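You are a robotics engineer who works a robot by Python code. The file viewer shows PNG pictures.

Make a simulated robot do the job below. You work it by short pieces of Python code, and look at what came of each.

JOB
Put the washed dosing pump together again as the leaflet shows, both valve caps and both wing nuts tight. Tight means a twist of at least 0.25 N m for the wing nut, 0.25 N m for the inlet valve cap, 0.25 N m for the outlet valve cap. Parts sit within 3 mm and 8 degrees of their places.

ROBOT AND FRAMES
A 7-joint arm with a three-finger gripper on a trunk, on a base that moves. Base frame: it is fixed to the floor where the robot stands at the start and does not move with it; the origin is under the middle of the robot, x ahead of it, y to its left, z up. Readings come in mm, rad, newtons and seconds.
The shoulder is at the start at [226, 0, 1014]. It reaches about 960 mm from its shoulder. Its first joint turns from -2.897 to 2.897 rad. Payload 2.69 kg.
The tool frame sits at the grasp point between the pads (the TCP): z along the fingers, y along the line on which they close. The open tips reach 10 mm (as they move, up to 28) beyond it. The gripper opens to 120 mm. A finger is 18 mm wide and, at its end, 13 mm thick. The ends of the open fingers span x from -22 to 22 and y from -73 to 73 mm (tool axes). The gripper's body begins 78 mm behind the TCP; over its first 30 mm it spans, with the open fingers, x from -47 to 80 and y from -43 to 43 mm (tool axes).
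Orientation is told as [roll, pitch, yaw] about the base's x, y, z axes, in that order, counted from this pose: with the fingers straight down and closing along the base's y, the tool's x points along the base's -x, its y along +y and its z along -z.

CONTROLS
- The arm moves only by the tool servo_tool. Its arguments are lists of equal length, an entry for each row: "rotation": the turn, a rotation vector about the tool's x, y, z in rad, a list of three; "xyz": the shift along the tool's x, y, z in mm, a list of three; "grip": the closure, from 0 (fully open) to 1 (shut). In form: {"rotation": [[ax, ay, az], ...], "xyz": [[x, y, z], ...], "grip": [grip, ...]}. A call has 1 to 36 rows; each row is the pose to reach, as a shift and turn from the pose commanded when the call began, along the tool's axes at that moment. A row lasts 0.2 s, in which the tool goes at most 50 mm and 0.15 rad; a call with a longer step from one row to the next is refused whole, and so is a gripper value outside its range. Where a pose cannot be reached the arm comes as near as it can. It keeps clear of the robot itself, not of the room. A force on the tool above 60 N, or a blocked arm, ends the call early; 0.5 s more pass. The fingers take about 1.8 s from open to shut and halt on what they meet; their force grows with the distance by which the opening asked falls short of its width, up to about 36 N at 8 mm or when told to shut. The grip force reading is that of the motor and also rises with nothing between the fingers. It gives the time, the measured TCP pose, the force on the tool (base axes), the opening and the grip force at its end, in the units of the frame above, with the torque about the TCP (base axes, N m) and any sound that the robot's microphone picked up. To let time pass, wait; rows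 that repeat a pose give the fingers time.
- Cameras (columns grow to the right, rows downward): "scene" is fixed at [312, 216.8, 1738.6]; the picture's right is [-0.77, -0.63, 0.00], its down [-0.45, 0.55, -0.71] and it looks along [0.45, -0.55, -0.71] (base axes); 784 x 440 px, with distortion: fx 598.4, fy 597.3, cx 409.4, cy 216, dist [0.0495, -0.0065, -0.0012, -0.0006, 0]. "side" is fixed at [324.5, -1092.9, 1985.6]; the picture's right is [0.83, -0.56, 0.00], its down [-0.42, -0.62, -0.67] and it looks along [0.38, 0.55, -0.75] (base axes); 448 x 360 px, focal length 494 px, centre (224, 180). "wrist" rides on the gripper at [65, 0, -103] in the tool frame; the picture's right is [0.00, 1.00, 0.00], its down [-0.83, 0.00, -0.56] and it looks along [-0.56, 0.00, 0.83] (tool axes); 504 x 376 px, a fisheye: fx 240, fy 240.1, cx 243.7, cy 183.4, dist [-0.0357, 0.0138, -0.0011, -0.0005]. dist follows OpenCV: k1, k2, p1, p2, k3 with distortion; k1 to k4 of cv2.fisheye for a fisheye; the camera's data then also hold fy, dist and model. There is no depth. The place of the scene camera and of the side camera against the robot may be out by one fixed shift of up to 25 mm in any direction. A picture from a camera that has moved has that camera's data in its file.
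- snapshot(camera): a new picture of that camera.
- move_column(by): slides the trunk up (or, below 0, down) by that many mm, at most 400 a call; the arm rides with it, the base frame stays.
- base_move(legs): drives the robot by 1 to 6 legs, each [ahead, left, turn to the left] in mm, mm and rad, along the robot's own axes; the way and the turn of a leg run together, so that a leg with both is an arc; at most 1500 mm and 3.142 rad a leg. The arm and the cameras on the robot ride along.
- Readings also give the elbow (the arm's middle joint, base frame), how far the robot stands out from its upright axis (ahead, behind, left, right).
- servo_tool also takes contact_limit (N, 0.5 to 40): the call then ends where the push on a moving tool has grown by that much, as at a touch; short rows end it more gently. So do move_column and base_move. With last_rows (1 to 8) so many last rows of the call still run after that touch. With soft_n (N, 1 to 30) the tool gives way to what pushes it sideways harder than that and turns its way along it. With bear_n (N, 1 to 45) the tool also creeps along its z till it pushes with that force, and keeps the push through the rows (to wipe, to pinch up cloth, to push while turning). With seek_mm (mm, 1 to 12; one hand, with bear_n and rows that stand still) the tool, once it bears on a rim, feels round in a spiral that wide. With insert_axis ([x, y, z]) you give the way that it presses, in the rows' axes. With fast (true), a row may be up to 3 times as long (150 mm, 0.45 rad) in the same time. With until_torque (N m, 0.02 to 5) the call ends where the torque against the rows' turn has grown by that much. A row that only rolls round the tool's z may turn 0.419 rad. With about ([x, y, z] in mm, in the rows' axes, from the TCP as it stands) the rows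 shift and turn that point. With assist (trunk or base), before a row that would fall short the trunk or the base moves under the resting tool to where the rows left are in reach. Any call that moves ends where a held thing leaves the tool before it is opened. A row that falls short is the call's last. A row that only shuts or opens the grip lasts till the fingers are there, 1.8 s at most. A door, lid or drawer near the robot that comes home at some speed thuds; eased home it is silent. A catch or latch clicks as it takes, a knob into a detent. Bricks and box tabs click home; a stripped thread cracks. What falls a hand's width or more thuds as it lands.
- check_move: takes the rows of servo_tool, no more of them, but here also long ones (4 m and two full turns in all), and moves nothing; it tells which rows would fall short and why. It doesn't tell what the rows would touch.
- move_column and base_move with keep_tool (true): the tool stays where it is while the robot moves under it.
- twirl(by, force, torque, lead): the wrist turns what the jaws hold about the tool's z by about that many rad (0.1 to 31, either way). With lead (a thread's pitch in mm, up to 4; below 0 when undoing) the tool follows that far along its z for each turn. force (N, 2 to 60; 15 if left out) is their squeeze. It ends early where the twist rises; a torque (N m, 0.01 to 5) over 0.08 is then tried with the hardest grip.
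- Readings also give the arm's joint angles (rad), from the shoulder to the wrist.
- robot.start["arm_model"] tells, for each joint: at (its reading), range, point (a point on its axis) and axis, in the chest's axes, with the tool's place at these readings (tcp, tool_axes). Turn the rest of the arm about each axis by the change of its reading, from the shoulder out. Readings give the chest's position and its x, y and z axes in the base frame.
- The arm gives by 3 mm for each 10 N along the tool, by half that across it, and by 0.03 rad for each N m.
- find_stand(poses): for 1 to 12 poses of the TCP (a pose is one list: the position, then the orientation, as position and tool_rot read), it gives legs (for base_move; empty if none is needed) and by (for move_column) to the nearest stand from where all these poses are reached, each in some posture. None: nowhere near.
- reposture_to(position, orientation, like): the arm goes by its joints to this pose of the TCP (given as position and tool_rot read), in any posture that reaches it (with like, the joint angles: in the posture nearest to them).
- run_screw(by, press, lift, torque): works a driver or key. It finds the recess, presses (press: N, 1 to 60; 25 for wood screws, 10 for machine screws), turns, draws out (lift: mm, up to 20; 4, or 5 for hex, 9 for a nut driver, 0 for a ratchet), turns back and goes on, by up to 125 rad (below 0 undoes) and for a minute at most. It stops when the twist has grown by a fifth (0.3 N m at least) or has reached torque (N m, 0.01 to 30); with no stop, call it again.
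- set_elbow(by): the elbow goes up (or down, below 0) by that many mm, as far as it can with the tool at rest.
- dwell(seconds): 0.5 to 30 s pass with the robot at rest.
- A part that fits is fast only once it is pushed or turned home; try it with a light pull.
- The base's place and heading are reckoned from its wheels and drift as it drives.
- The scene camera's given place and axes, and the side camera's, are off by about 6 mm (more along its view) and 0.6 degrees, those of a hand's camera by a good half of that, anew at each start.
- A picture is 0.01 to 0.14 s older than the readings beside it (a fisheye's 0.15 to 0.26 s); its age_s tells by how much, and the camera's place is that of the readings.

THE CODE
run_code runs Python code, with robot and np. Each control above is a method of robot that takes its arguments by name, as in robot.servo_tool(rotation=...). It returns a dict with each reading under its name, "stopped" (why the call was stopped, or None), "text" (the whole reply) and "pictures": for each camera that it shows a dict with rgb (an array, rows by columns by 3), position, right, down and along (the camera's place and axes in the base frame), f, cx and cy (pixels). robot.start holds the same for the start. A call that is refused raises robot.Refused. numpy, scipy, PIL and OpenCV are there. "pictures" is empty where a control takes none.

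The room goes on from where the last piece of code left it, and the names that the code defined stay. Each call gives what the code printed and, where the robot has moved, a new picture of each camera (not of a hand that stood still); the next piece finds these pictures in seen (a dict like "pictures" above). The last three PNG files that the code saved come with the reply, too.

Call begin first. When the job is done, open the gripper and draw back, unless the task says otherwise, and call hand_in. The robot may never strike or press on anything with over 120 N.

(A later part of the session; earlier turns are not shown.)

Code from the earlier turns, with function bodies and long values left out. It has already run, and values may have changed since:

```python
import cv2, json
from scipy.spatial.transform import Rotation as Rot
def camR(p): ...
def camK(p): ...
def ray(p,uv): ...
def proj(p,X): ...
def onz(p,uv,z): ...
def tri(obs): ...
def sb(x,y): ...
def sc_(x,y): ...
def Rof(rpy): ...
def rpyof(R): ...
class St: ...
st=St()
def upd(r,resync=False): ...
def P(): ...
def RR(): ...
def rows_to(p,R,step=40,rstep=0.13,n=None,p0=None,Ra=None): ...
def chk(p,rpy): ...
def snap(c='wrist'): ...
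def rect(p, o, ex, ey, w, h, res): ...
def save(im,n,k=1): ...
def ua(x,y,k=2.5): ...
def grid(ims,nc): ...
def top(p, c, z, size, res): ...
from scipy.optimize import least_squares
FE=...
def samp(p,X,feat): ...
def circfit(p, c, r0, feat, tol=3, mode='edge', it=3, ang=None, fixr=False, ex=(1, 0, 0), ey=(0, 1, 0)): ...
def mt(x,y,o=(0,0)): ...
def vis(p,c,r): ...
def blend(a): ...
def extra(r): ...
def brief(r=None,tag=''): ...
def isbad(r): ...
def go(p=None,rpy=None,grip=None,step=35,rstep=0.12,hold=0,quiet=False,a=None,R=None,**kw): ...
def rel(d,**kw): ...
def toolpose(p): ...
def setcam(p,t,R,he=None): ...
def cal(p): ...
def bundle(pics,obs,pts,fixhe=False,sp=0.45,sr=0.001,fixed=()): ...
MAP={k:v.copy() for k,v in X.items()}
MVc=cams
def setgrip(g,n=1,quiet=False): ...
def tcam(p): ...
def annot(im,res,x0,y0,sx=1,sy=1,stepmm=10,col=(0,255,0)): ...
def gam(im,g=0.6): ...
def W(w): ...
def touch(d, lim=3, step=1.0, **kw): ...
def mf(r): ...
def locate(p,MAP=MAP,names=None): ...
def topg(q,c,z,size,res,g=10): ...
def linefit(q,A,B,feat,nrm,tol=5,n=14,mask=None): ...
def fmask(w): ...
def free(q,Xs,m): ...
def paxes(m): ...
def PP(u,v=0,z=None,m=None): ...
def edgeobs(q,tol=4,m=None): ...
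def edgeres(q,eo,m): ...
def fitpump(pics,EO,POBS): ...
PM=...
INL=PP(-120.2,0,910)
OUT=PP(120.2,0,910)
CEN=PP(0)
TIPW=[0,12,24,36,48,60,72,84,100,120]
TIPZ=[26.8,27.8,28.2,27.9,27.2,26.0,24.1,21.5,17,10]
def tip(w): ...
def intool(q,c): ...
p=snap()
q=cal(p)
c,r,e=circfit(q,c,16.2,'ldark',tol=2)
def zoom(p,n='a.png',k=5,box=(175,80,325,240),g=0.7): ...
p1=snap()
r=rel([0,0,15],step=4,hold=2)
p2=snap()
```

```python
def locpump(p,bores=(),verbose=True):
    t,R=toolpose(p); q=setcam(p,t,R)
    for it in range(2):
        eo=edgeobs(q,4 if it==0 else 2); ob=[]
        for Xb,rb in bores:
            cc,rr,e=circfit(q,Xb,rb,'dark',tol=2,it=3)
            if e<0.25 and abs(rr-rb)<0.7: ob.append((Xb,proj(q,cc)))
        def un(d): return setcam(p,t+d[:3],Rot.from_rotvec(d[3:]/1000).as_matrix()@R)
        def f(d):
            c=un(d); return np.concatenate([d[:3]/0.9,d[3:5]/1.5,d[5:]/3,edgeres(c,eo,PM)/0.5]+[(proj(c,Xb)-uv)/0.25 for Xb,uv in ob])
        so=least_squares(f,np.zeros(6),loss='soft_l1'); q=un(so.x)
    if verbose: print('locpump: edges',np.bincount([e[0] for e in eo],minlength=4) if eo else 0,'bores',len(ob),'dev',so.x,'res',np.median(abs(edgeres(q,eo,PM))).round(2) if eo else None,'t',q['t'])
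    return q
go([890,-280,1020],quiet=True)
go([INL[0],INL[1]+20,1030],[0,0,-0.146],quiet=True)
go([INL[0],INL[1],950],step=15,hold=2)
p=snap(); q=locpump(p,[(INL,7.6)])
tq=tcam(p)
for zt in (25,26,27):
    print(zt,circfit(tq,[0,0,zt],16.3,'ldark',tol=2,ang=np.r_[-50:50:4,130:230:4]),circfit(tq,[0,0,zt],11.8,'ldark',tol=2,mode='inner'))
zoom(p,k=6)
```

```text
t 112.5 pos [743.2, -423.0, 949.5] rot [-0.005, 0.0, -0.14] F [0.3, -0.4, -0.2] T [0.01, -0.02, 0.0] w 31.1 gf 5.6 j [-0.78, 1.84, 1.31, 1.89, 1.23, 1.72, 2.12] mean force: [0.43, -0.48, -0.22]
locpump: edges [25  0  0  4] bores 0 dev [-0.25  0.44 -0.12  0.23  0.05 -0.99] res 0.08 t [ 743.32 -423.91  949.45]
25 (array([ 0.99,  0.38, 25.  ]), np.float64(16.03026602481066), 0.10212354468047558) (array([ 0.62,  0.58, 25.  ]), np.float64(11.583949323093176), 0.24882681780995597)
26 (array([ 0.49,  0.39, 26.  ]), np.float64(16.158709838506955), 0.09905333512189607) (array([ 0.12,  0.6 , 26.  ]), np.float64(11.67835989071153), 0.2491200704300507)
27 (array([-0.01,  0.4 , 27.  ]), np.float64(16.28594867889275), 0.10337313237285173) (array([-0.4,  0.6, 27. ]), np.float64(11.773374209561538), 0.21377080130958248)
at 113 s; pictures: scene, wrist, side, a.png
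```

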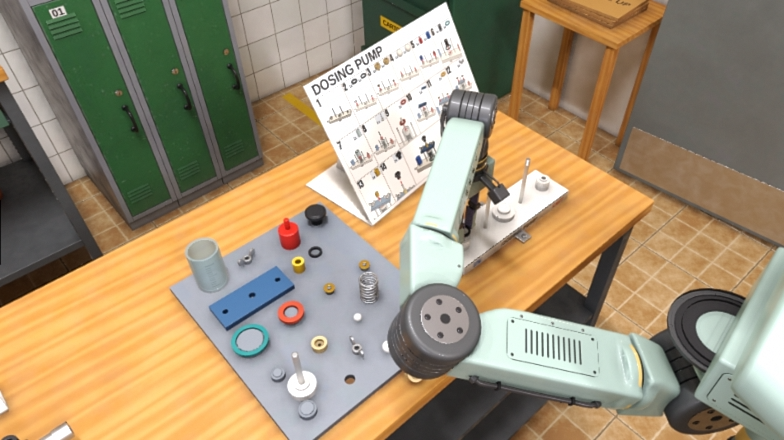

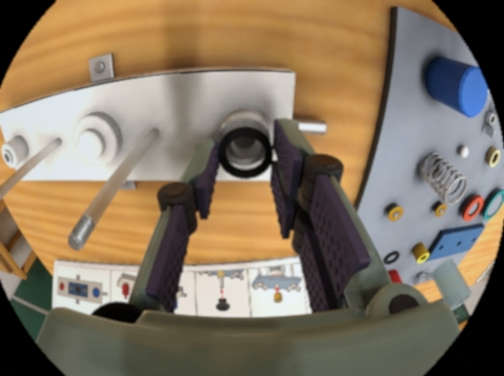

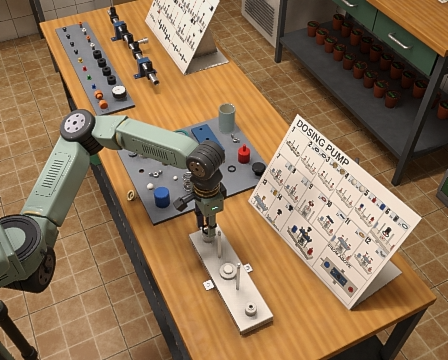

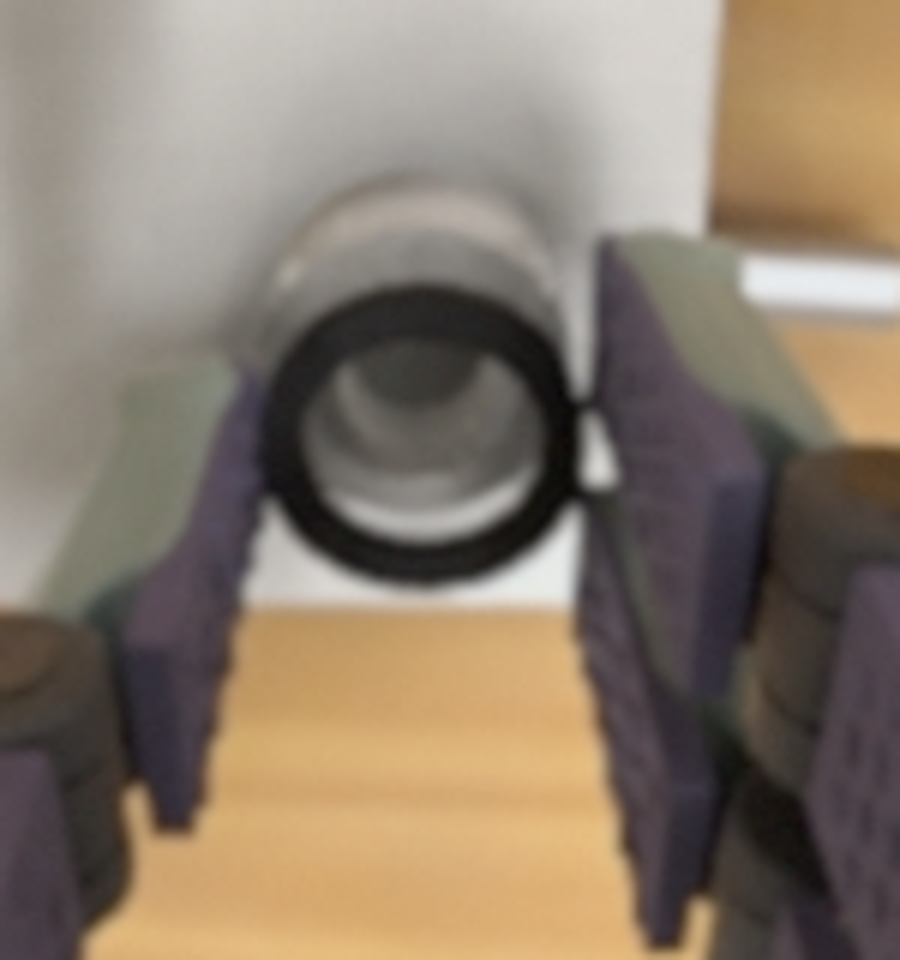

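```python
def overlay(p,q,circs,n='a.png',k=7,box=(195,95,300,200),g=0.8):
    im=gam(p['rgb'][box[1]:box[3],box[0]:box[2]],g); im=cv2.resize(im,None,fx=k,fy=k,interpolation=cv2.INTER_CUBIC)
    a=np.linspace(0,2*np.pi,48,endpoint=False)
    for c,r,col in circs:
        uv=proj(q,np.array(c,float)+r*np.c_[np.cos(a),np.sin(a),0*a])
        for u,v in uv: cv2.circle(im,(int(round((u-box[0]+.5)*k-.5)),int(round((v-box[1]+.5)*k-.5))),1,col,-1)
    if n: save(im,n)
    return im
G_,R_,B_,Y_=(0,255,0),(255,0,0),(0,160,255),(255,255,0)
def toW(q,h): return q['t']+q['Rt']@np.array(h,float)
def align(h,target,z,tol=0.35,n=4,loc=None,step=5):
    # bring the held point h (tool axes) over target, at TCP height z
    loc=loc or (lambda p:locpump(p,verbose=False))
    for i in range(n+1):
        p=snap(); q=loc(p); e=np.array(target,float)-toW(q,h); e[2]=z-q['t'][2]
        print('  align err',e.round(2),'t',q['t'],'tilt',(rpyof(q['Rt'])[:2]*1000).round(0))
        if (np.hypot(e[0],e[1])<tol and abs(e[2])<1.2) or i==n: break
        if abs(e[2])<1.2: e[2]=0
        r=rel(e,step=step,hold=2,quiet=True,a=0)
        if isbad(r): break
    return p,q
h=[0.2,0.45,26.3]
p,q=align(h,INL,941)
overlay(p,q,[(INL,7.6,G_),(INL,11,G_),(INL-[0,0,4],17,B_)])
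```

```text
align err [ 0.02 -0.84 -8.43] t [ 743.3  -423.95  949.43] tilt [-5. -0.]
  align err [-0.94 -0.52 -0.16] t [ 744.26 -424.28  941.16] tilt [-5. -1.]
  align err [-0.15  0.79 -0.31] t [ 743.49 -425.59  941.31] tilt [-5.  0.]
  align err [ 0.74 -0.09 -0.42] t [ 742.58 -424.7   941.42] tilt [-6. -0.]
  align err [ 0.76 -0.05 -0.42] t [ 742.57 -424.72  941.42] tilt [-7. -0.]
at 116 s; pictures: scene, wrist, side, a.png
```

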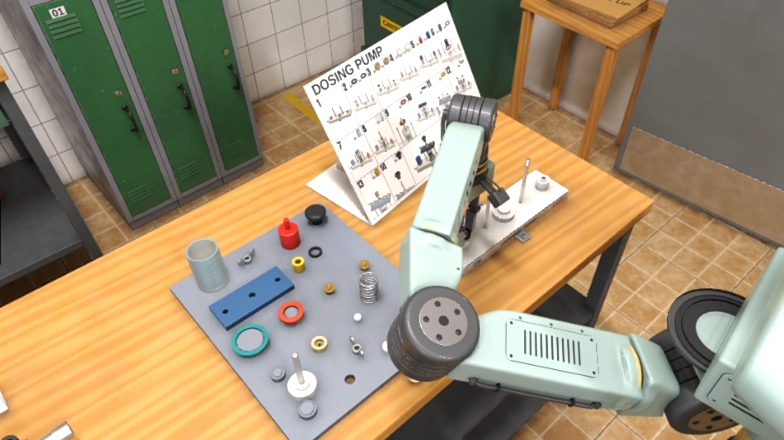

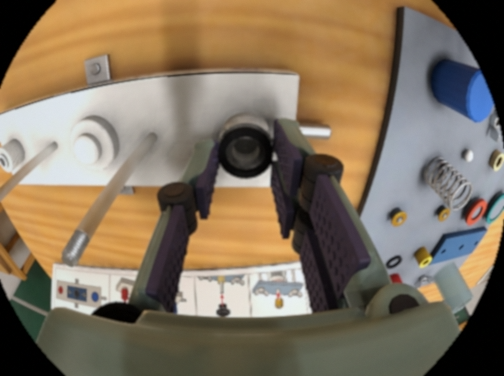

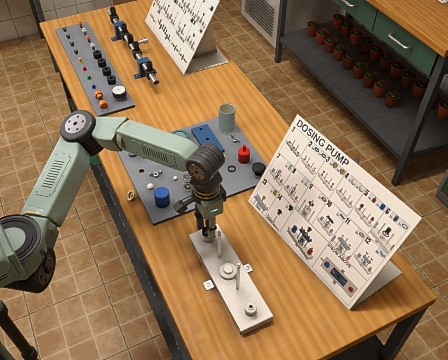

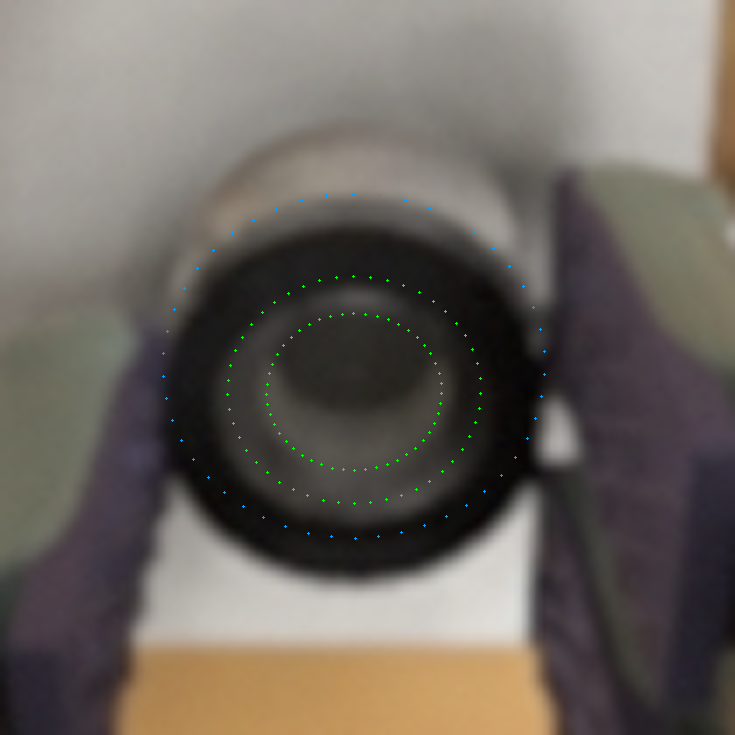

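```python
r=touch([0,0,-10],lim=2.5,step=0.6)
r=rel([0,0,0],hold=2)
p=snap(); q=locpump(p); print(toW(q,h)-INL)
overlay(p,q,[(INL,7.6,G_),(INL,11,G_),(INL-[0,0,4],17,B_)])
```

```text
t 118.9 pos [742.4, -424.2, 935.3] rot [-0.007, 0.0, -0.137] F [0.7, -0.5, 0.2] T [-0.01, 0.02, 0.03] w 31.1 gf 4.7 j [-0.78, 1.82, 1.33, 1.91, 1.25, 1.7, 2.11] stopped in row 14: the force on the tool changed by as much as was asked; the commanded pose now lies on the row's line, as far along as the tool got
 t 119.5 pos [743.6, -424.7, 936.2] rot [-0.007, 0.0, -0.139] F [0.1, -1.3, 0.5] T [0.01, 0.02, 0.02] w 31.1 gf 4.4 j [-0.78, 1.82, 1.33, 1.91, 1.25, 1.7, 2.11] mean force: [-0.28, -0.8, 0.49]
locpump: edges [25  0  0  3] bores 0 dev [-0.65  0.21 -0.4   0.16  0.11 -0.7 ] res 0.09 t [ 743.35 -424.25  935.06]
[ 0.02  0.53 -1.24]
at 120 s; pictures: scene, wrist, side, a.png
```

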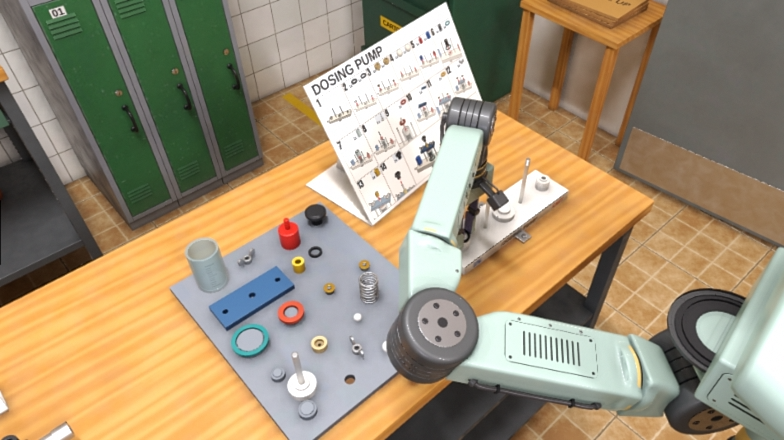

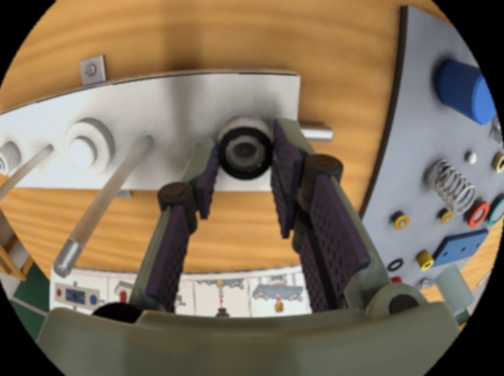

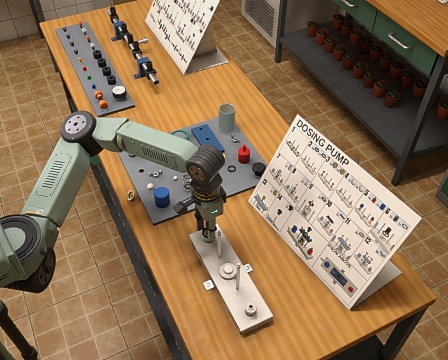

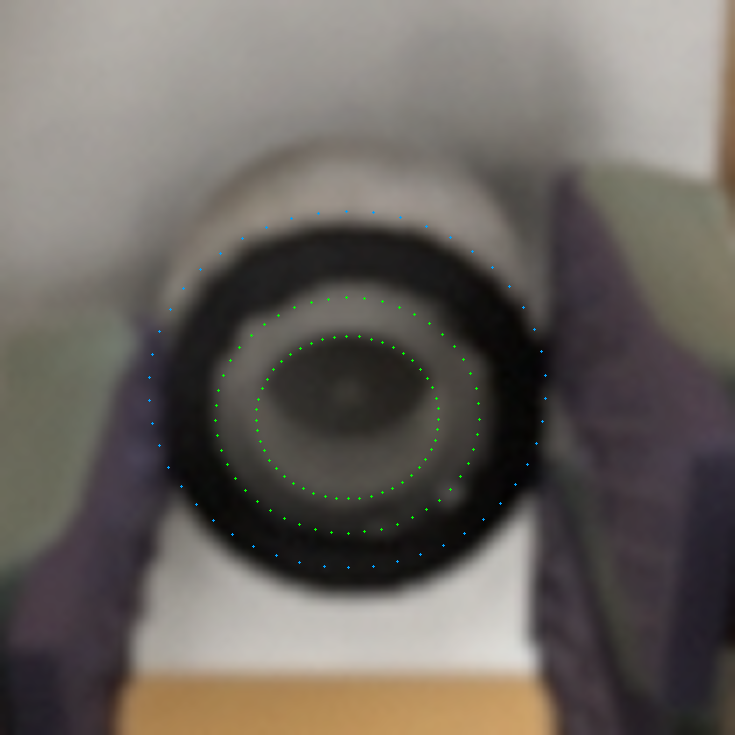

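```python
def ringpose(p,r_out,h0,feat='ldark',ang=np.r_[-60:61:4,120:241:4],tol=2.5):
    # outer edge points of a held ring, on plane z=h0[2] in tool axes
    return circfit(tcam(p),h0,r_out,feat,tol=tol,ang=ang)
ims=[]
for d in ([0.6,-0.4,0],[0.6,0,0]):
    r=rel(d,hold=3); p=snap(); q=locpump(p); print(toW(q,h)-INL, ringpose(p,16.2,h))
    ims.append(overlay(p,q,[(INL,7.6,G_),(INL,11,G_)],None))
save(np.hstack(ims),'a.png')
```

```text
t 120.4 pos [743.7, -424.7, 936.3] rot [-0.007, 0.0, -0.137] F [-0.4, -0.9, 0.8] T [-0.02, -0.02, 0.0] w 31.1 gf 4.9 j [-0.78, 1.82, 1.33, 1.91, 1.25, 1.7, 2.11] mean force: [-0.28, -0.63, 0.4]
locpump: edges [25  0  0  3] bores 0 dev [-0.7   0.29 -0.41  0.24  0.1  -1.08] res 0.08 t [ 743.4  -424.14  935.09]
[ 0.07  0.65 -1.21] (array([-0.16,  0.37, 26.3 ]), np.float64(16.846312400116048), 0.2830796939781468)
 t 121.3 pos [743.3, -424.6, 935.0] rot [-0.005, -0.001, -0.138] F [-0.4, 0.5, 0.1] T [0.01, 0.01, 0.0] w 31.1 gf 4.4 j [-0.78, 1.82, 1.34, 1.9, 1.25, 1.7, 2.11] mean force: [-0.17, 0.2, -0.46]
locpump: edges [25  0  0  4] bores 0 dev [ 0.12 -0.09  0.07  0.25 -0.07 -1.62] res 0.06 t [ 743.72 -425.01  935.66]
[ 0.41 -0.23 -0.64] (array([-0.15,  0.81, 26.3 ]), np.float64(16.979472326086107), 0.20785992295788525)
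at 121 s; pictures: scene, wrist, side, a.png
```

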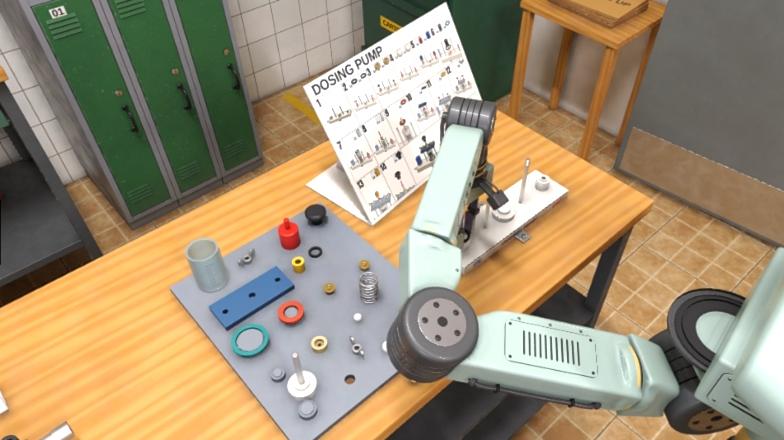

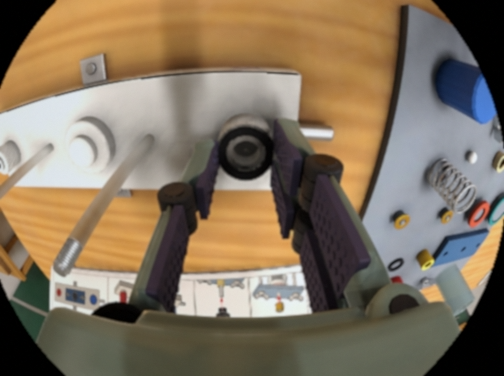

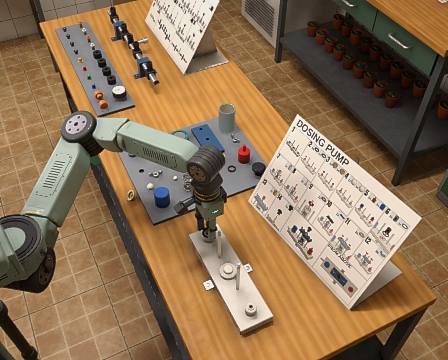

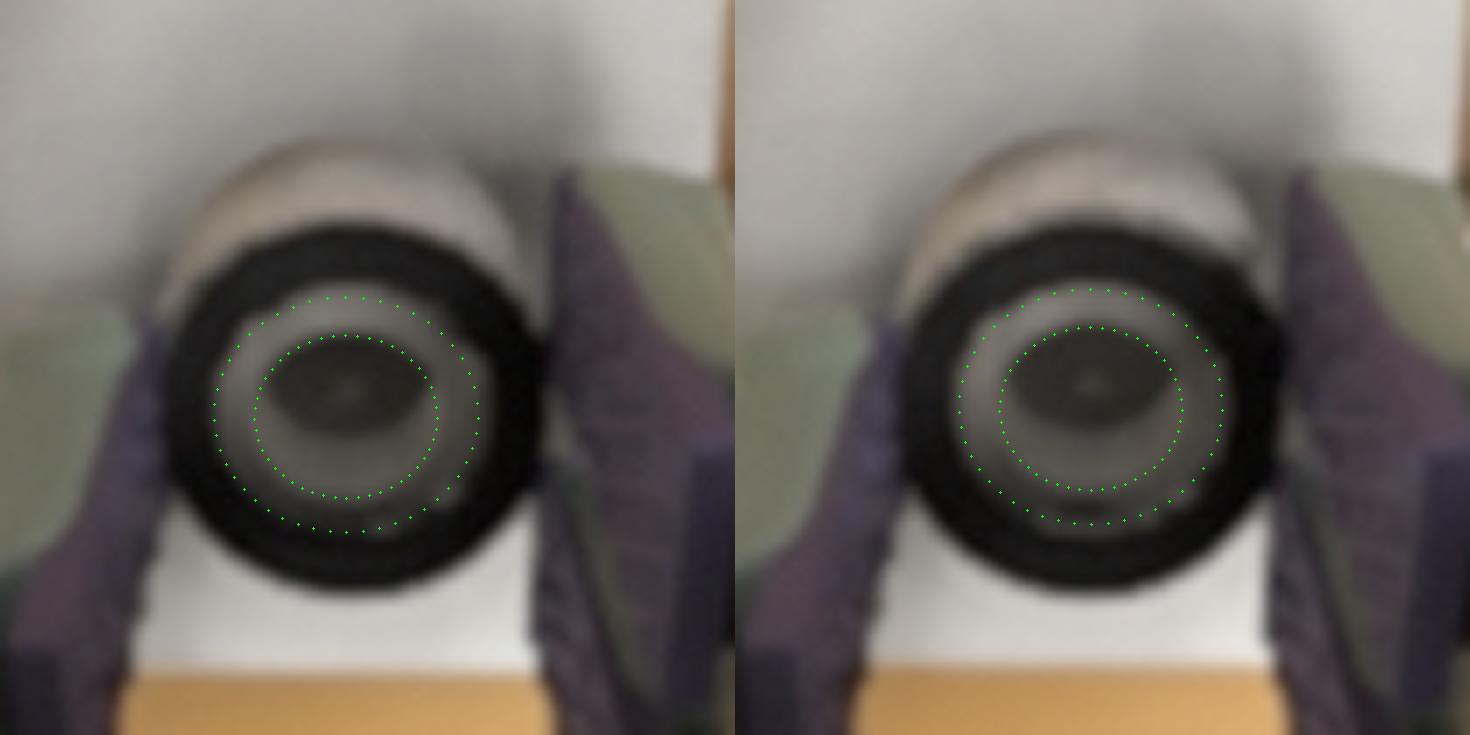

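```python
setgrip(W(42),3)
p1=snap(); q1=locpump(p1)
rel([0,0,25],step=6,hold=2)
p=snap(); q=locpump(p,[(INL,7.6)])
for z in (907,908,909,910): print(z,[ (c-INL,round(r,2),round(e,2)) for c,r,e in [circfit(q,[*INL[:2],z],16.3,'ldark',tol=2),circfit(q,[*INL[:2],z],11.7,'ldark',tol=2,mode='inner')]])
save(np.hstack([overlay(p1,q1,[(INL,7.6,G_)],None),overlay(p,q,[(INL,7.6,G_)],None,box=(195,70,300,175))]),'a.png')
```

```text
t 122.3 pos [743.3, -424.6, 935.0] rot [-0.006, 0.0, -0.147] F [-0.2, 0.1, -0.6] T [-0.04, 0.02, -0.01] w 41.5 gf 0.2 j [-0.78, 1.82, 1.33, 1.9, 1.25, 1.7, 2.12] mean force: [-0.09, -0.03, -0.17]
locpump: edges [27  0  0  4] bores 0 dev [ 0.63 -0.12  0.39  0.23 -0.16 -1.57] res 0.06 t [ 744.03 -424.9   935.25]
 t 123.8 pos [743.3, -426.2, 960.6] rot [-0.006, 0.0, -0.147] F [-0.3, -0.6, 0.6] T [0.02, 0.02, 0.01] w 41.5 gf 0.0 j [-0.77, 1.85, 1.3, 1.87, 1.22, 1.74, 2.12] mean force: [0.07, -0.37, 0.09]
locpump: edges [28  0  0  5] bores 1 dev [-0.33  0.06 -0.1   0.2  -0.04 -1.4 ] res 0.01 t [ 743.56 -425.83  960.02]
907 [(array([ 0.94, -0.35, -3.  ]), np.float64(15.95), 0.2), (array([ 1.17, -0.28, -3.  ]), np.float64(12.15), 0.09)]
908 [(array([ 0.52, -0.3 , -2.  ]), np.float64(15.85), 0.2), (array([ 0.75, -0.23, -2.  ]), np.float64(12.07), 0.1)]
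909 [(array([ 0.11, -0.25, -1.  ]), np.float64(15.74), 0.2), (array([ 0.34, -0.17, -1.  ]), np.float64(11.99), 0.09)]
910 [(array([-0.3 , -0.21,  0.  ]), np.float64(15.64), 0.2), (array([-0.08, -0.12,  0.  ]), np.float64(11.9), 0.09)]
at 124 s; pictures: scene, wrist, side, a.png
```

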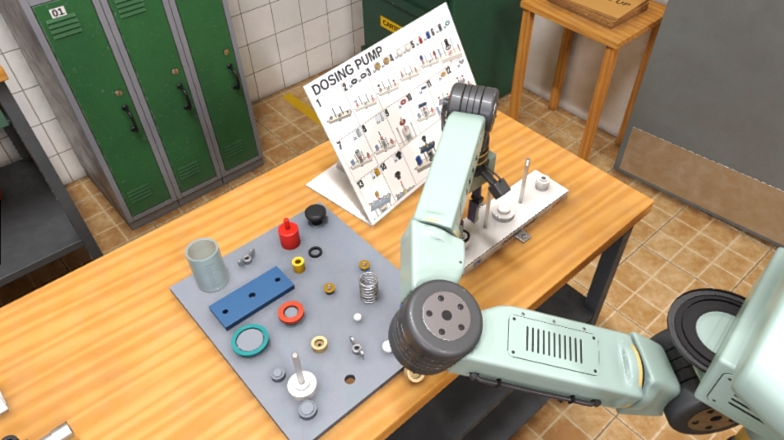

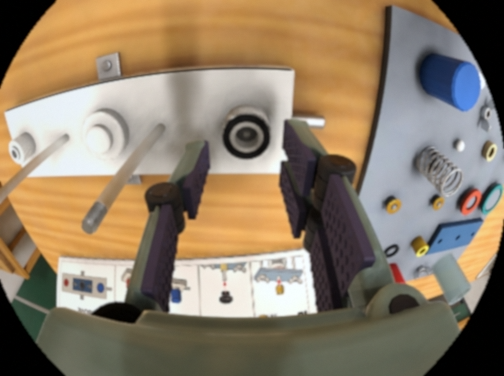

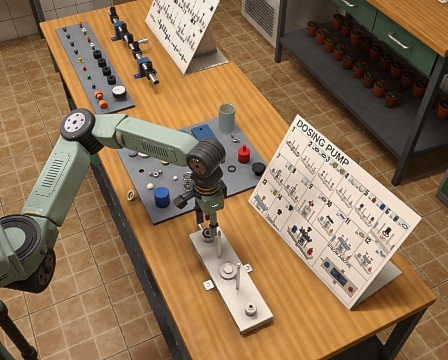

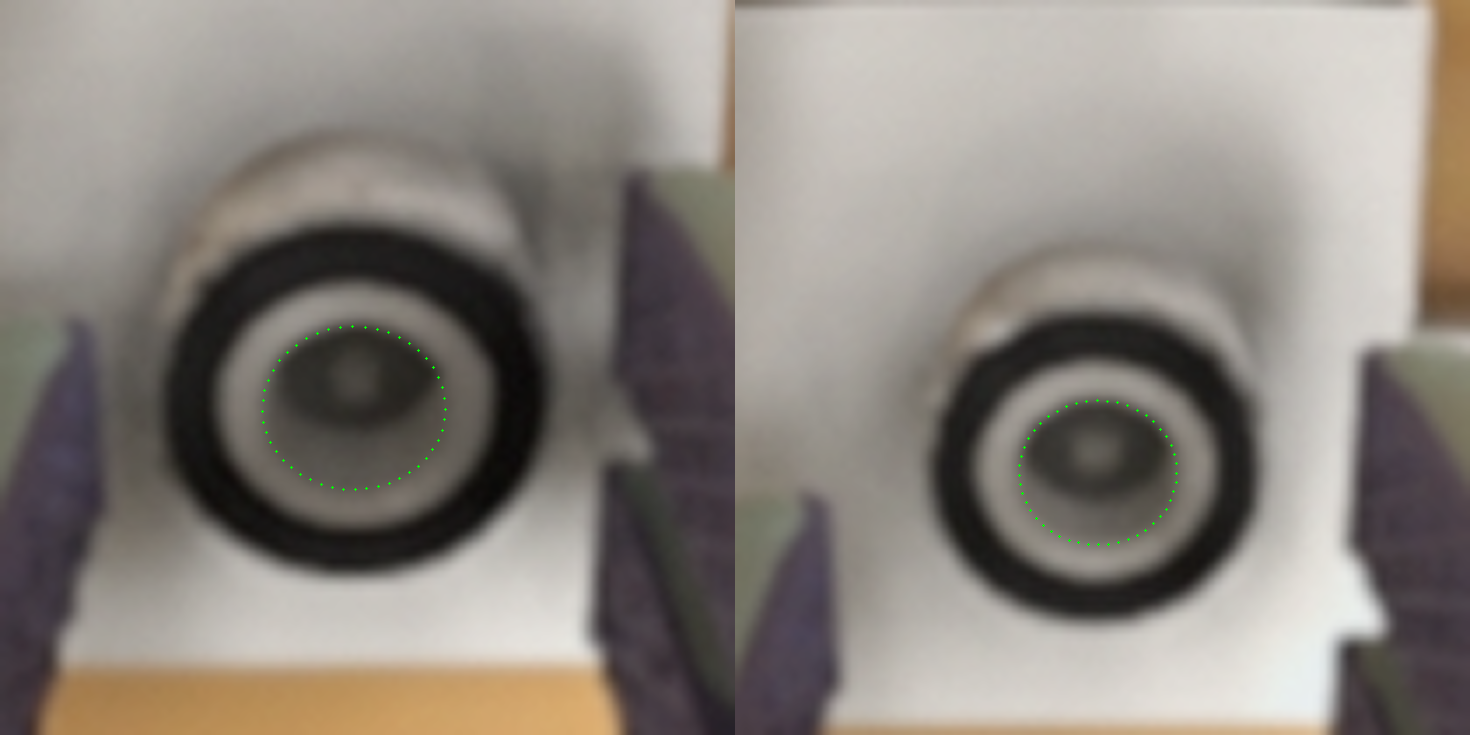

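```python
def side(q,c,z0,z1,wd,res):
    # upright plane through c, facing the camera
    d=np.array(c[:2],float)-q['position'][:2]; d/=np.linalg.norm(d); ex=np.array([d[1],-d[0],0])
    return annot(rect(q,np.r_[c[:2],z1]-ex*wd/2,ex,[0,0,-1],wd,z1-z0,res),res,-wd/2,z1,1,-1)
def g1(x,y,i): return (i,(x/1.6-.2-504*(i%2),y/1.6-.2-376*((i%4)//2)))
def T(*obs): 
    X_,e=tri([(MVc[i],uv) for i,uv in obs]); return X_,e
print('spacer top',T(g1(511,358,0),g1(1199,408,1),g1(393,879,2),g1(1259,730,3),g1(243,226,4),g1(981,157,5)))
print('red tip',T(g1(470,438,0),g1(1162,477,1),g1(344,984,2),g1(1201,853,3),g1(142,282,4),g1(872,135,5)))
print('knob top',T(g1(390,408,0),g1(1094,444,1),g1(259,944,2),g1(1091,824,3),g1(99,201,4)))
print('blue top',T(g1(503,63,0),g1(1123,131,1),g1(1369,97,5),g1(516,836,6),g1(1258,866,7)))
print('barrel top',T(g1(538,1029,2),g1(276,442,4)))
print('spring top',T(g1(508,215,0),g1(1143,290,1),g1(318,666,2),g1(1199,90,5),g1(409,724,6),g1(1252,715,7)))
print('piston top',T(g1(776,216,0),g1(1251,429,5),g1(226,1010,6),g1(894,850,7)))
print('wing1',T(g1(621,132,0),g1(1300,179,1),g1(530,77,4),g1(1280,229,5),g1(360,867,6),g1(1099,803,7)))
print('wing2',T(g1(536,412,0),g1(1243,451,1),g1(447,955,2),g1(1310,843,3),g1(239,325,4),g1(915,222,5)))
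print('plate h1',T(g1(1251,402,1),g1(458,876,2),g1(1329,736,3),g1(294,265,4),g1(992,214,5),g1(160,665,6)))
print('plate h2',T(g1(1303,405,1),g1(524,885,2),g1(1396,757,3),g1(339,313,4),g1(117,718,6)))
print('plate h3',T(g1(1350,407,1),g1(1448,776,3),g1(379,354,4),g1(85,765,6)))
print('hole',T(g1(662,107,0),g1(1363,143,1),g1(589,106,4),g1(1301,277,5),g1(344,915,6),g1(1051,836,7)))
```

```text
spacer top (array([ 943.78, -195.68,  892.09]), [0.6, 0.9, 0.2, 0.4, 0.6, 1.3])
red tip (array([1007.48, -230.65,  930.79]), [0.3, 0.9, 1.4, 0.8, 0.4, 0.4])
knob top (array([1008.51, -304.46,  893.39]), [1.5, 0.5, 0.6, 0.4, 1.4])
blue top (array([ 707.15, -237.68,  914.39]), [3.5, 0.4, 0.9, 2.1, 0.4])
barrel top (array([1030.4 ,  -85.95,  964.98]), [0.2, 0.2])
spring top (array([ 800.09, -231.09,  919.89]), [0.8, 0.6, 0.5, 1.0, 0.4, 0.2])
piston top (array([759.66, -30.06, 967.71]), [0.5, 0.3, 0.2, 0.5])
wing1 (array([ 741.78, -135.88,  881.45]), [0.2, 0.4, 0.1, 0.7, 0.5, 0.5])
wing2 (array([1026.08, -149.01,  887.97]), [1.2, 0.6, 0.6, 1.3, 1.7, 0.7])
plate h1 (array([ 946.93, -148.89,  884.13]), [0.6, 0.4, 0.8, 0.6, 0.8, 0.1])
plate h2 (array([955.11, -96.9 , 883.9 ]), [0.9, 0.6, 0.6, 0.6, 0.0])
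plate h3 (array([963.07, -45.55, 883.87]), [0.6, 0.5, 0.8, 0.3])
hole (array([715.42, -91.03, 870.89]), [0.6, 0.4, 0.4, 0.7, 0.6, 0.2])
at 124 s; pictures: none, as the robot has not moved
```

```python
ZS=1040
def transit(xy,yaw,z,w=None,zs=None,step=35):
    zs=zs or ZS
    if st.cp[2]<zs-1:
        r=go([st.cp[0],st.cp[1],zs],step=25,quiet=True); assert not isbad(r)
    r=go([xy[0],xy[1],zs],[0,0,yaw],grip=None if w is None else W(w),step=step,quiet=True); assert not isbad(r)
    r=go([xy[0],xy[1],z],step=20,hold=2); assert not isbad(r)
def centre(c,r0,feat,mode='edge',ang=None,tol=2.5,h=(0,0.3),n=2,acc=0.6,dz=0):
    for i in range(n+1):
        p=snap(); q=cal(p); cc,rr,e=circfit(q,c,r0,feat,tol=tol,mode=mode,ang=ang); t=intool(q,cc)
        print('  part',cc,round(rr,2),round(e,2),'in tool',t)
        d=q['Rt']@np.array([t[0]-h[0],t[1]-h[1],0]); d[2]=0
        if np.linalg.norm(d)<acc or i==n: break
        assert np.linalg.norm(d)<5
        rel(d,hold=2,quiet=True)
    return p,q,cc
c=MAP['or_s'].copy()
transit(c,0.1,925,w=34,zs=1020)
p,q,c=centre(c,13,'ldark')
overlay(p,q,[(c,13,G_)],box=(150,60,340,220),k=5)
```

```text
t 128.3 pos [949.2, -244.7, 923.9] rot [0.005, -0.003, 0.094] F [0.7, -0.6, -0.5] T [0.0, 0.04, -0.01] w 33.5 gf 0.2 j [-0.64, 1.76, 1.47, 1.0, 1.46, 1.76, 2.66] mean force: [0.34, -0.49, -0.43]
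  part [ 949.28 -242.89  874.27] 13.24 0.19 in tool [ 0.15  1.44 49.92]
  part [ 949.49 -242.18  874.27] 13.16 0.2 in tool [ 0.01  0.32 48.99]
at 129 s; pictures: scene, wrist, side, a.png
```

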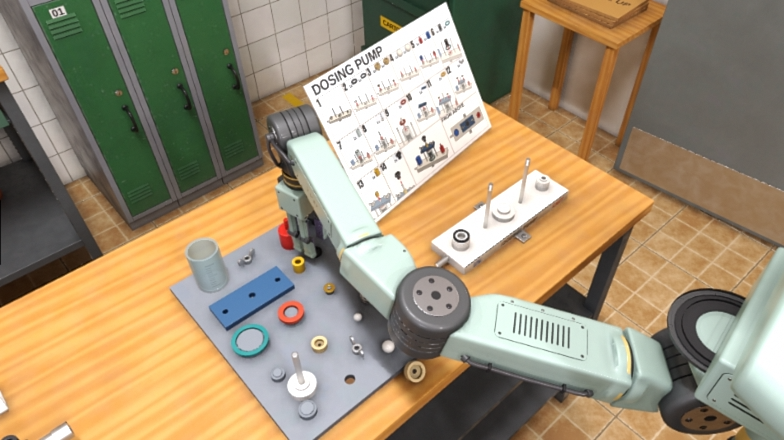

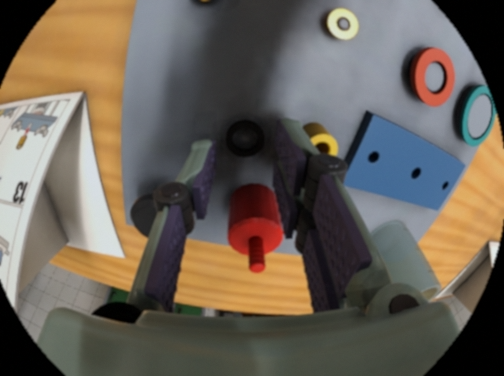

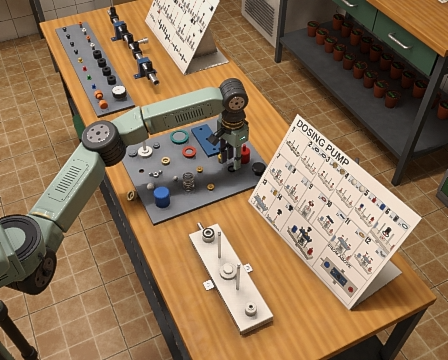

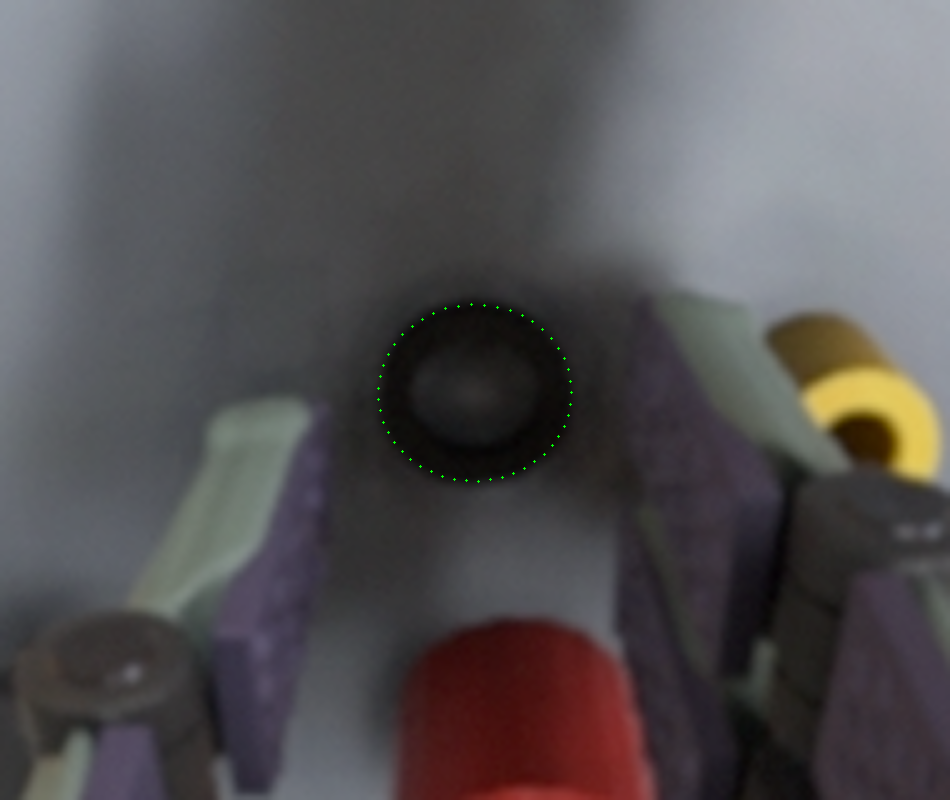

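```python
r=touch([0,0,-19],lim=2.5,step=2.5)
assert not r['stopped']
p,q,c=centre(c,13,'ldark',n=1,acc=0.8)
r=touch([0,0,-9],lim=2.5,step=0.7)
assert 898.5<r['position'][2]<902.5
r=setgrip(W(22.5),3)
p1=snap()
r=rel([0,0,15],step=4,hold=2)
p2=snap()
save(np.hstack([zoom(p1,None),zoom(p2,None)]),'a.png',5)
```

```text
t 131.0 pos [950.5, -243.6, 905.8] rot [0.005, -0.001, 0.093] F [-0.4, -0.1, 0.1] T [-0.03, 0.02, 0.03] w 33.5 gf 0.0 j [-0.65, 1.74, 1.48, 1.02, 1.47, 1.73, 2.66]
  part [ 949.8  -242.11  874.27] 13.29 0.2 in tool [ 0.93  0.32 31.66]
  part [ 949.94 -242.16  874.27] 13.55 0.2 in tool [-1.07 -0.29 31.77]
 t 134.4 pos [949.1, -241.8, 900.2] rot [0.005, -0.001, 0.093] F [0.8, 0.7, -0.5] T [-0.02, 0.01, 0.01] w 33.5 gf 0.1 j [-0.66, 1.73, 1.49, 1.03, 1.48, 1.73, 2.66] stopped in row 11: the force on the tool changed by as much as was asked; the commanded pose now lies on the row's line, as far along as the tool got
 t 135.4 pos [949.1, -241.8, 900.2] rot [0.005, -0.003, 0.094] F [0.8, 0.6, 0.3] T [-0.01, -0.02, -0.03] w 24.3 gf 4.1 j [-0.66, 1.73, 1.49, 1.03, 1.48, 1.73, 2.66] mean force: [0.15, -0.08, 0.11]
 t 136.7 pos [949.0, -242.0, 915.5] rot [0.005, -0.003, 0.094] F [-0.1, 1.2, -0.3] T [-0.01, 0.02, 0.02] w 24.3 gf 4.0 j [-0.65, 1.75, 1.48, 1.01, 1.47, 1.74, 2.66] mean force: [0.14, 0.18, 0.13]
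at 137 s; pictures: scene, wrist, side, a.png
```

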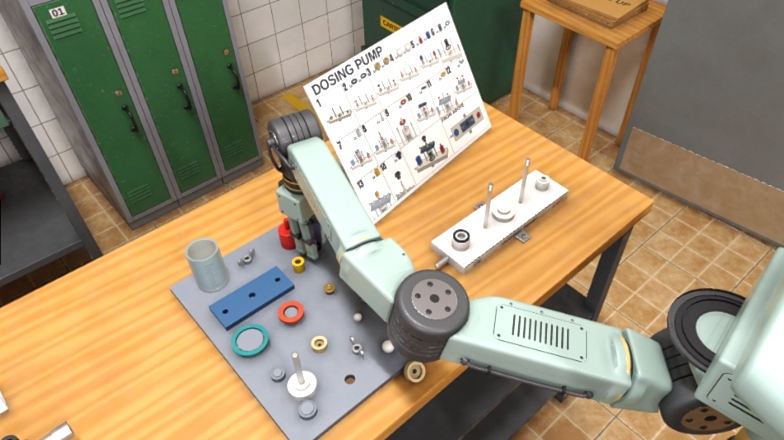

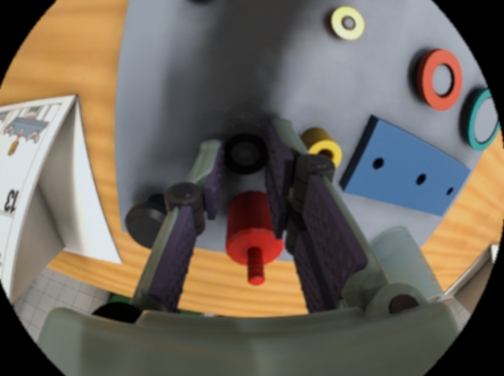

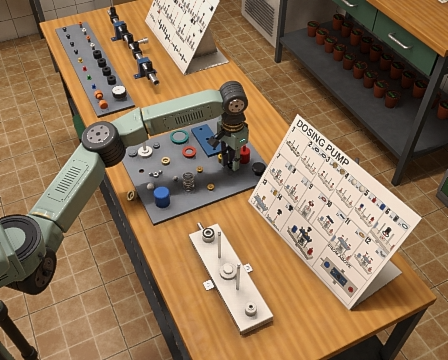

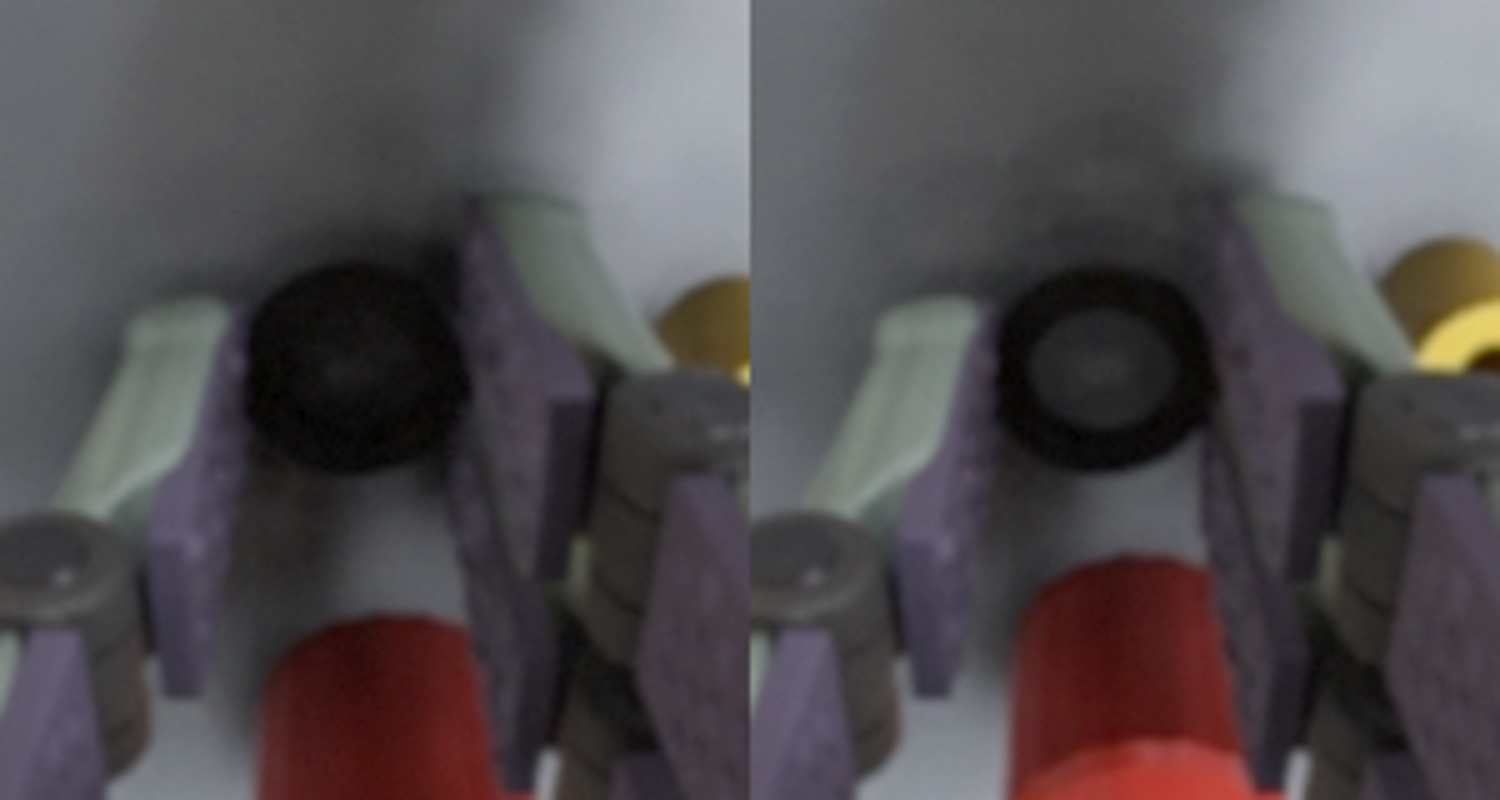

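```python
def go(p=None,rpy=None,grip=None,step=35,rstep=0.12,hold=0,quiet=False,a=None,R=None,**kw):
    p=st.cp.copy() if p is None else np.array(p,float)
    if R is None: R=st.cR.copy() if rpy is None else Rof(rpy)
    if grip is not None: st.grip=float(grip)
    dist=np.linalg.norm(p-st.cp)
    while True:
        ro,xy=rows_to(p,R,step,rstep,p0=st.cp,Ra=st.cR)
        more=len(ro)+hold>36
        if more: ro,xy=ro[:30],xy[:30]
        else: ro+= [ro[-1]]*hold; xy+=[xy[-1]]*hold
        r=upd(robot.servo_tool(rotation=ro,xyz=xy,grip=[st.grip]*len(ro),**kw))
        bad=isbad(r)
        if bad and "row's line" in r['text'] and np.linalg.norm(ro[-1])<1e-6 and dist>0:
            u=(p-st.cp)/np.linalg.norm(p-st.cp); st.cp=st.cp+u*(u@(P()-st.cp))
        elif bad or 'bear_n' in kw or 'soft_n' in kw: blend(1.0)
        else:
            st.cp=st.cp+st.cR@np.array(xy[-1]); st.cR=st.cR@Rot.from_rotvec(ro[-1]).as_matrix()
            st.dev=(P()-st.cp,Rot.from_matrix(RR()@st.cR.T).as_rotvec())
            blend((0.25 if dist>25 else 0) if a is None else a)
        if bad or not more: break
    if not quiet or bad: brief(r)
    return r
def align(h,target,z,tol=0.4,n=4,loc=None,step=5,gain=0.7):
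    loc=loc or (lambda p:locpump(p,verbose=False))
    for i in range(n+1):
        p=snap(); q=loc(p); e=np.array(target,float)-toW(q,h); e[2]=z-q['t'][2]
        print('  align err',e.round(2),'t',q['t'],'tilt',(rpyof(q['Rt'])[:2]*1000).round(0))
        if (np.hypot(e[0],e[1])<tol and abs(e[2])<1.2) or i==n: break
        if abs(e[2])<1.2: e[2]=0
        if np.hypot(e[0],e[1])<1.5: e[:2]*=gain
        r=rel(e,step=step,hold=2,quiet=True,a=0)
        if isbad(r): break
    return p,q
go([930,-245,1020],quiet=True)
go([800,-400,1050],[0,0,-0.146],quiet=True)
transit(OUT,-0.146,955,zs=1050)
p=snap(); q=locpump(p); tq=tcam(p)
print(circfit(tq,[0,0,26.3],13,'ldark',tol=2,ang=np.r_[-50:50:4,130:230:4]),circfit(tq,[0,0,26.3],8.7,'ldark',tol=2,mode='inner'))
overlay(p,q,[(OUT,4.5,G_),(OUT,8,G_)])
```

```text
t 143.1 pos [707.9, -662.2, 956.1] rot [-0.005, 0.001, -0.146] F [0.0, -0.4, 0.2] T [-0.01, 0.03, -0.02] w 24.3 gf 4.1 j [-0.16, 1.92, 1.46, 1.61, 1.21, 1.66, 1.81] mean force: [0.18, 0.04, -0.58]
locpump: edges [25  0  7  0] bores 0 dev [-0.48 -0.71 -0.09  0.02  0.11 -0.52] res 0.09 t [ 707.73 -663.32  956.13]
(array([ 0.09,  0.25, 26.3 ]), np.float64(13.08485250704959), 0.11096342369588541) (array([-0.51,  0.58, 26.3 ]), np.float64(8.8125142424167), 0.19827403641525354)
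at 143 s; pictures: scene, wrist, side, a.png
```

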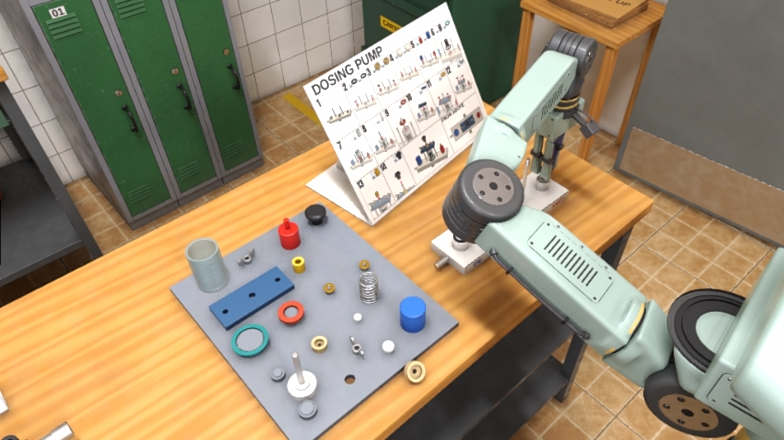

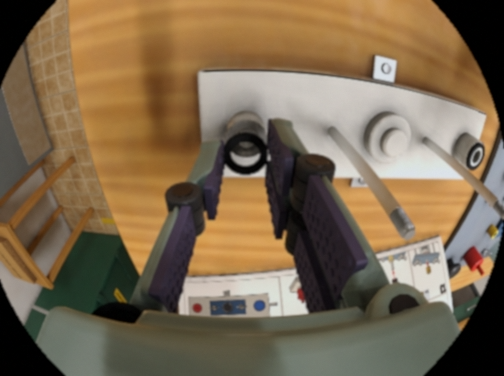

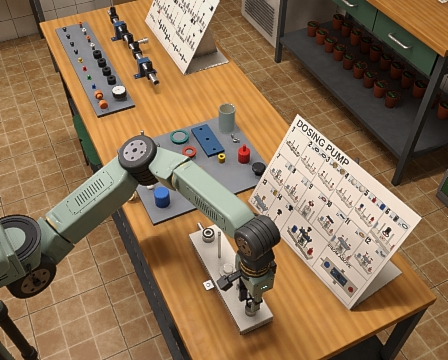

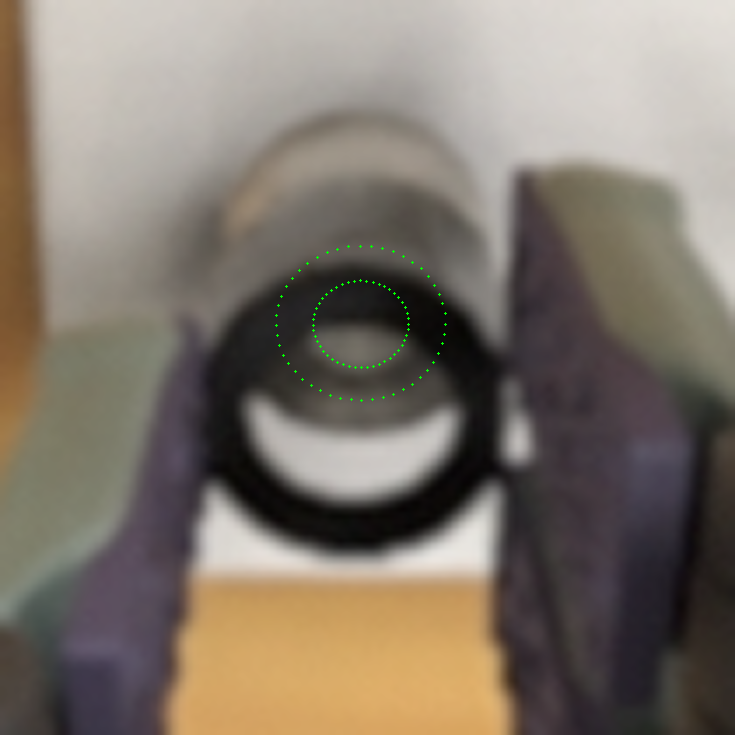

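```python
h=[0.1,0.35,26.3]
p,q=align(h,OUT,941)
im1=overlay(p,q,[(OUT,4.5,G_),(OUT,8,G_)],None)
r=touch([0,0,-8],lim=2,step=0.5)
p=snap(); q=locpump(p); print(toW(q,h)-OUT,ringpose(p,13,h))
save(np.hstack([im1,overlay(p,q,[(OUT,4.5,G_),(OUT,8,G_)],None)]),'a.png')
```

```text
align err [  0.59   0.8  -15.14] t [ 707.75 -663.33  956.14] tilt [-6.  1.]
  align err [-0.16 -0.23  0.25] t [ 708.49 -662.32  940.75] tilt [-5.  1.]
 t 148.1 pos [707.7, -662.4, 934.2] rot [-0.005, 0.001, -0.146] F [0.5, -0.6, 0.5] T [0.03, 0.02, -0.02] w 23.9 gf 4.3 j [-0.17, 1.9, 1.48, 1.63, 1.24, 1.63, 1.8] stopped in row 16: the force on the tool changed by as much as was asked; the commanded pose now lies on the row's line, as far along as the tool got
locpump: edges [24  0  6  0] bores 0 dev [ 0.23 -0.51  0.32  0.1  -0.06 -0.67] res 0.02 t [ 708.81 -662.53  934.14]
[ 0.48  0.02 -2.17] (array([ 0.35,  0.84, 26.3 ]), np.float64(13.42899289533704), 0.19862441721917712)
at 148 s; pictures: scene, wrist, side, a.png
```

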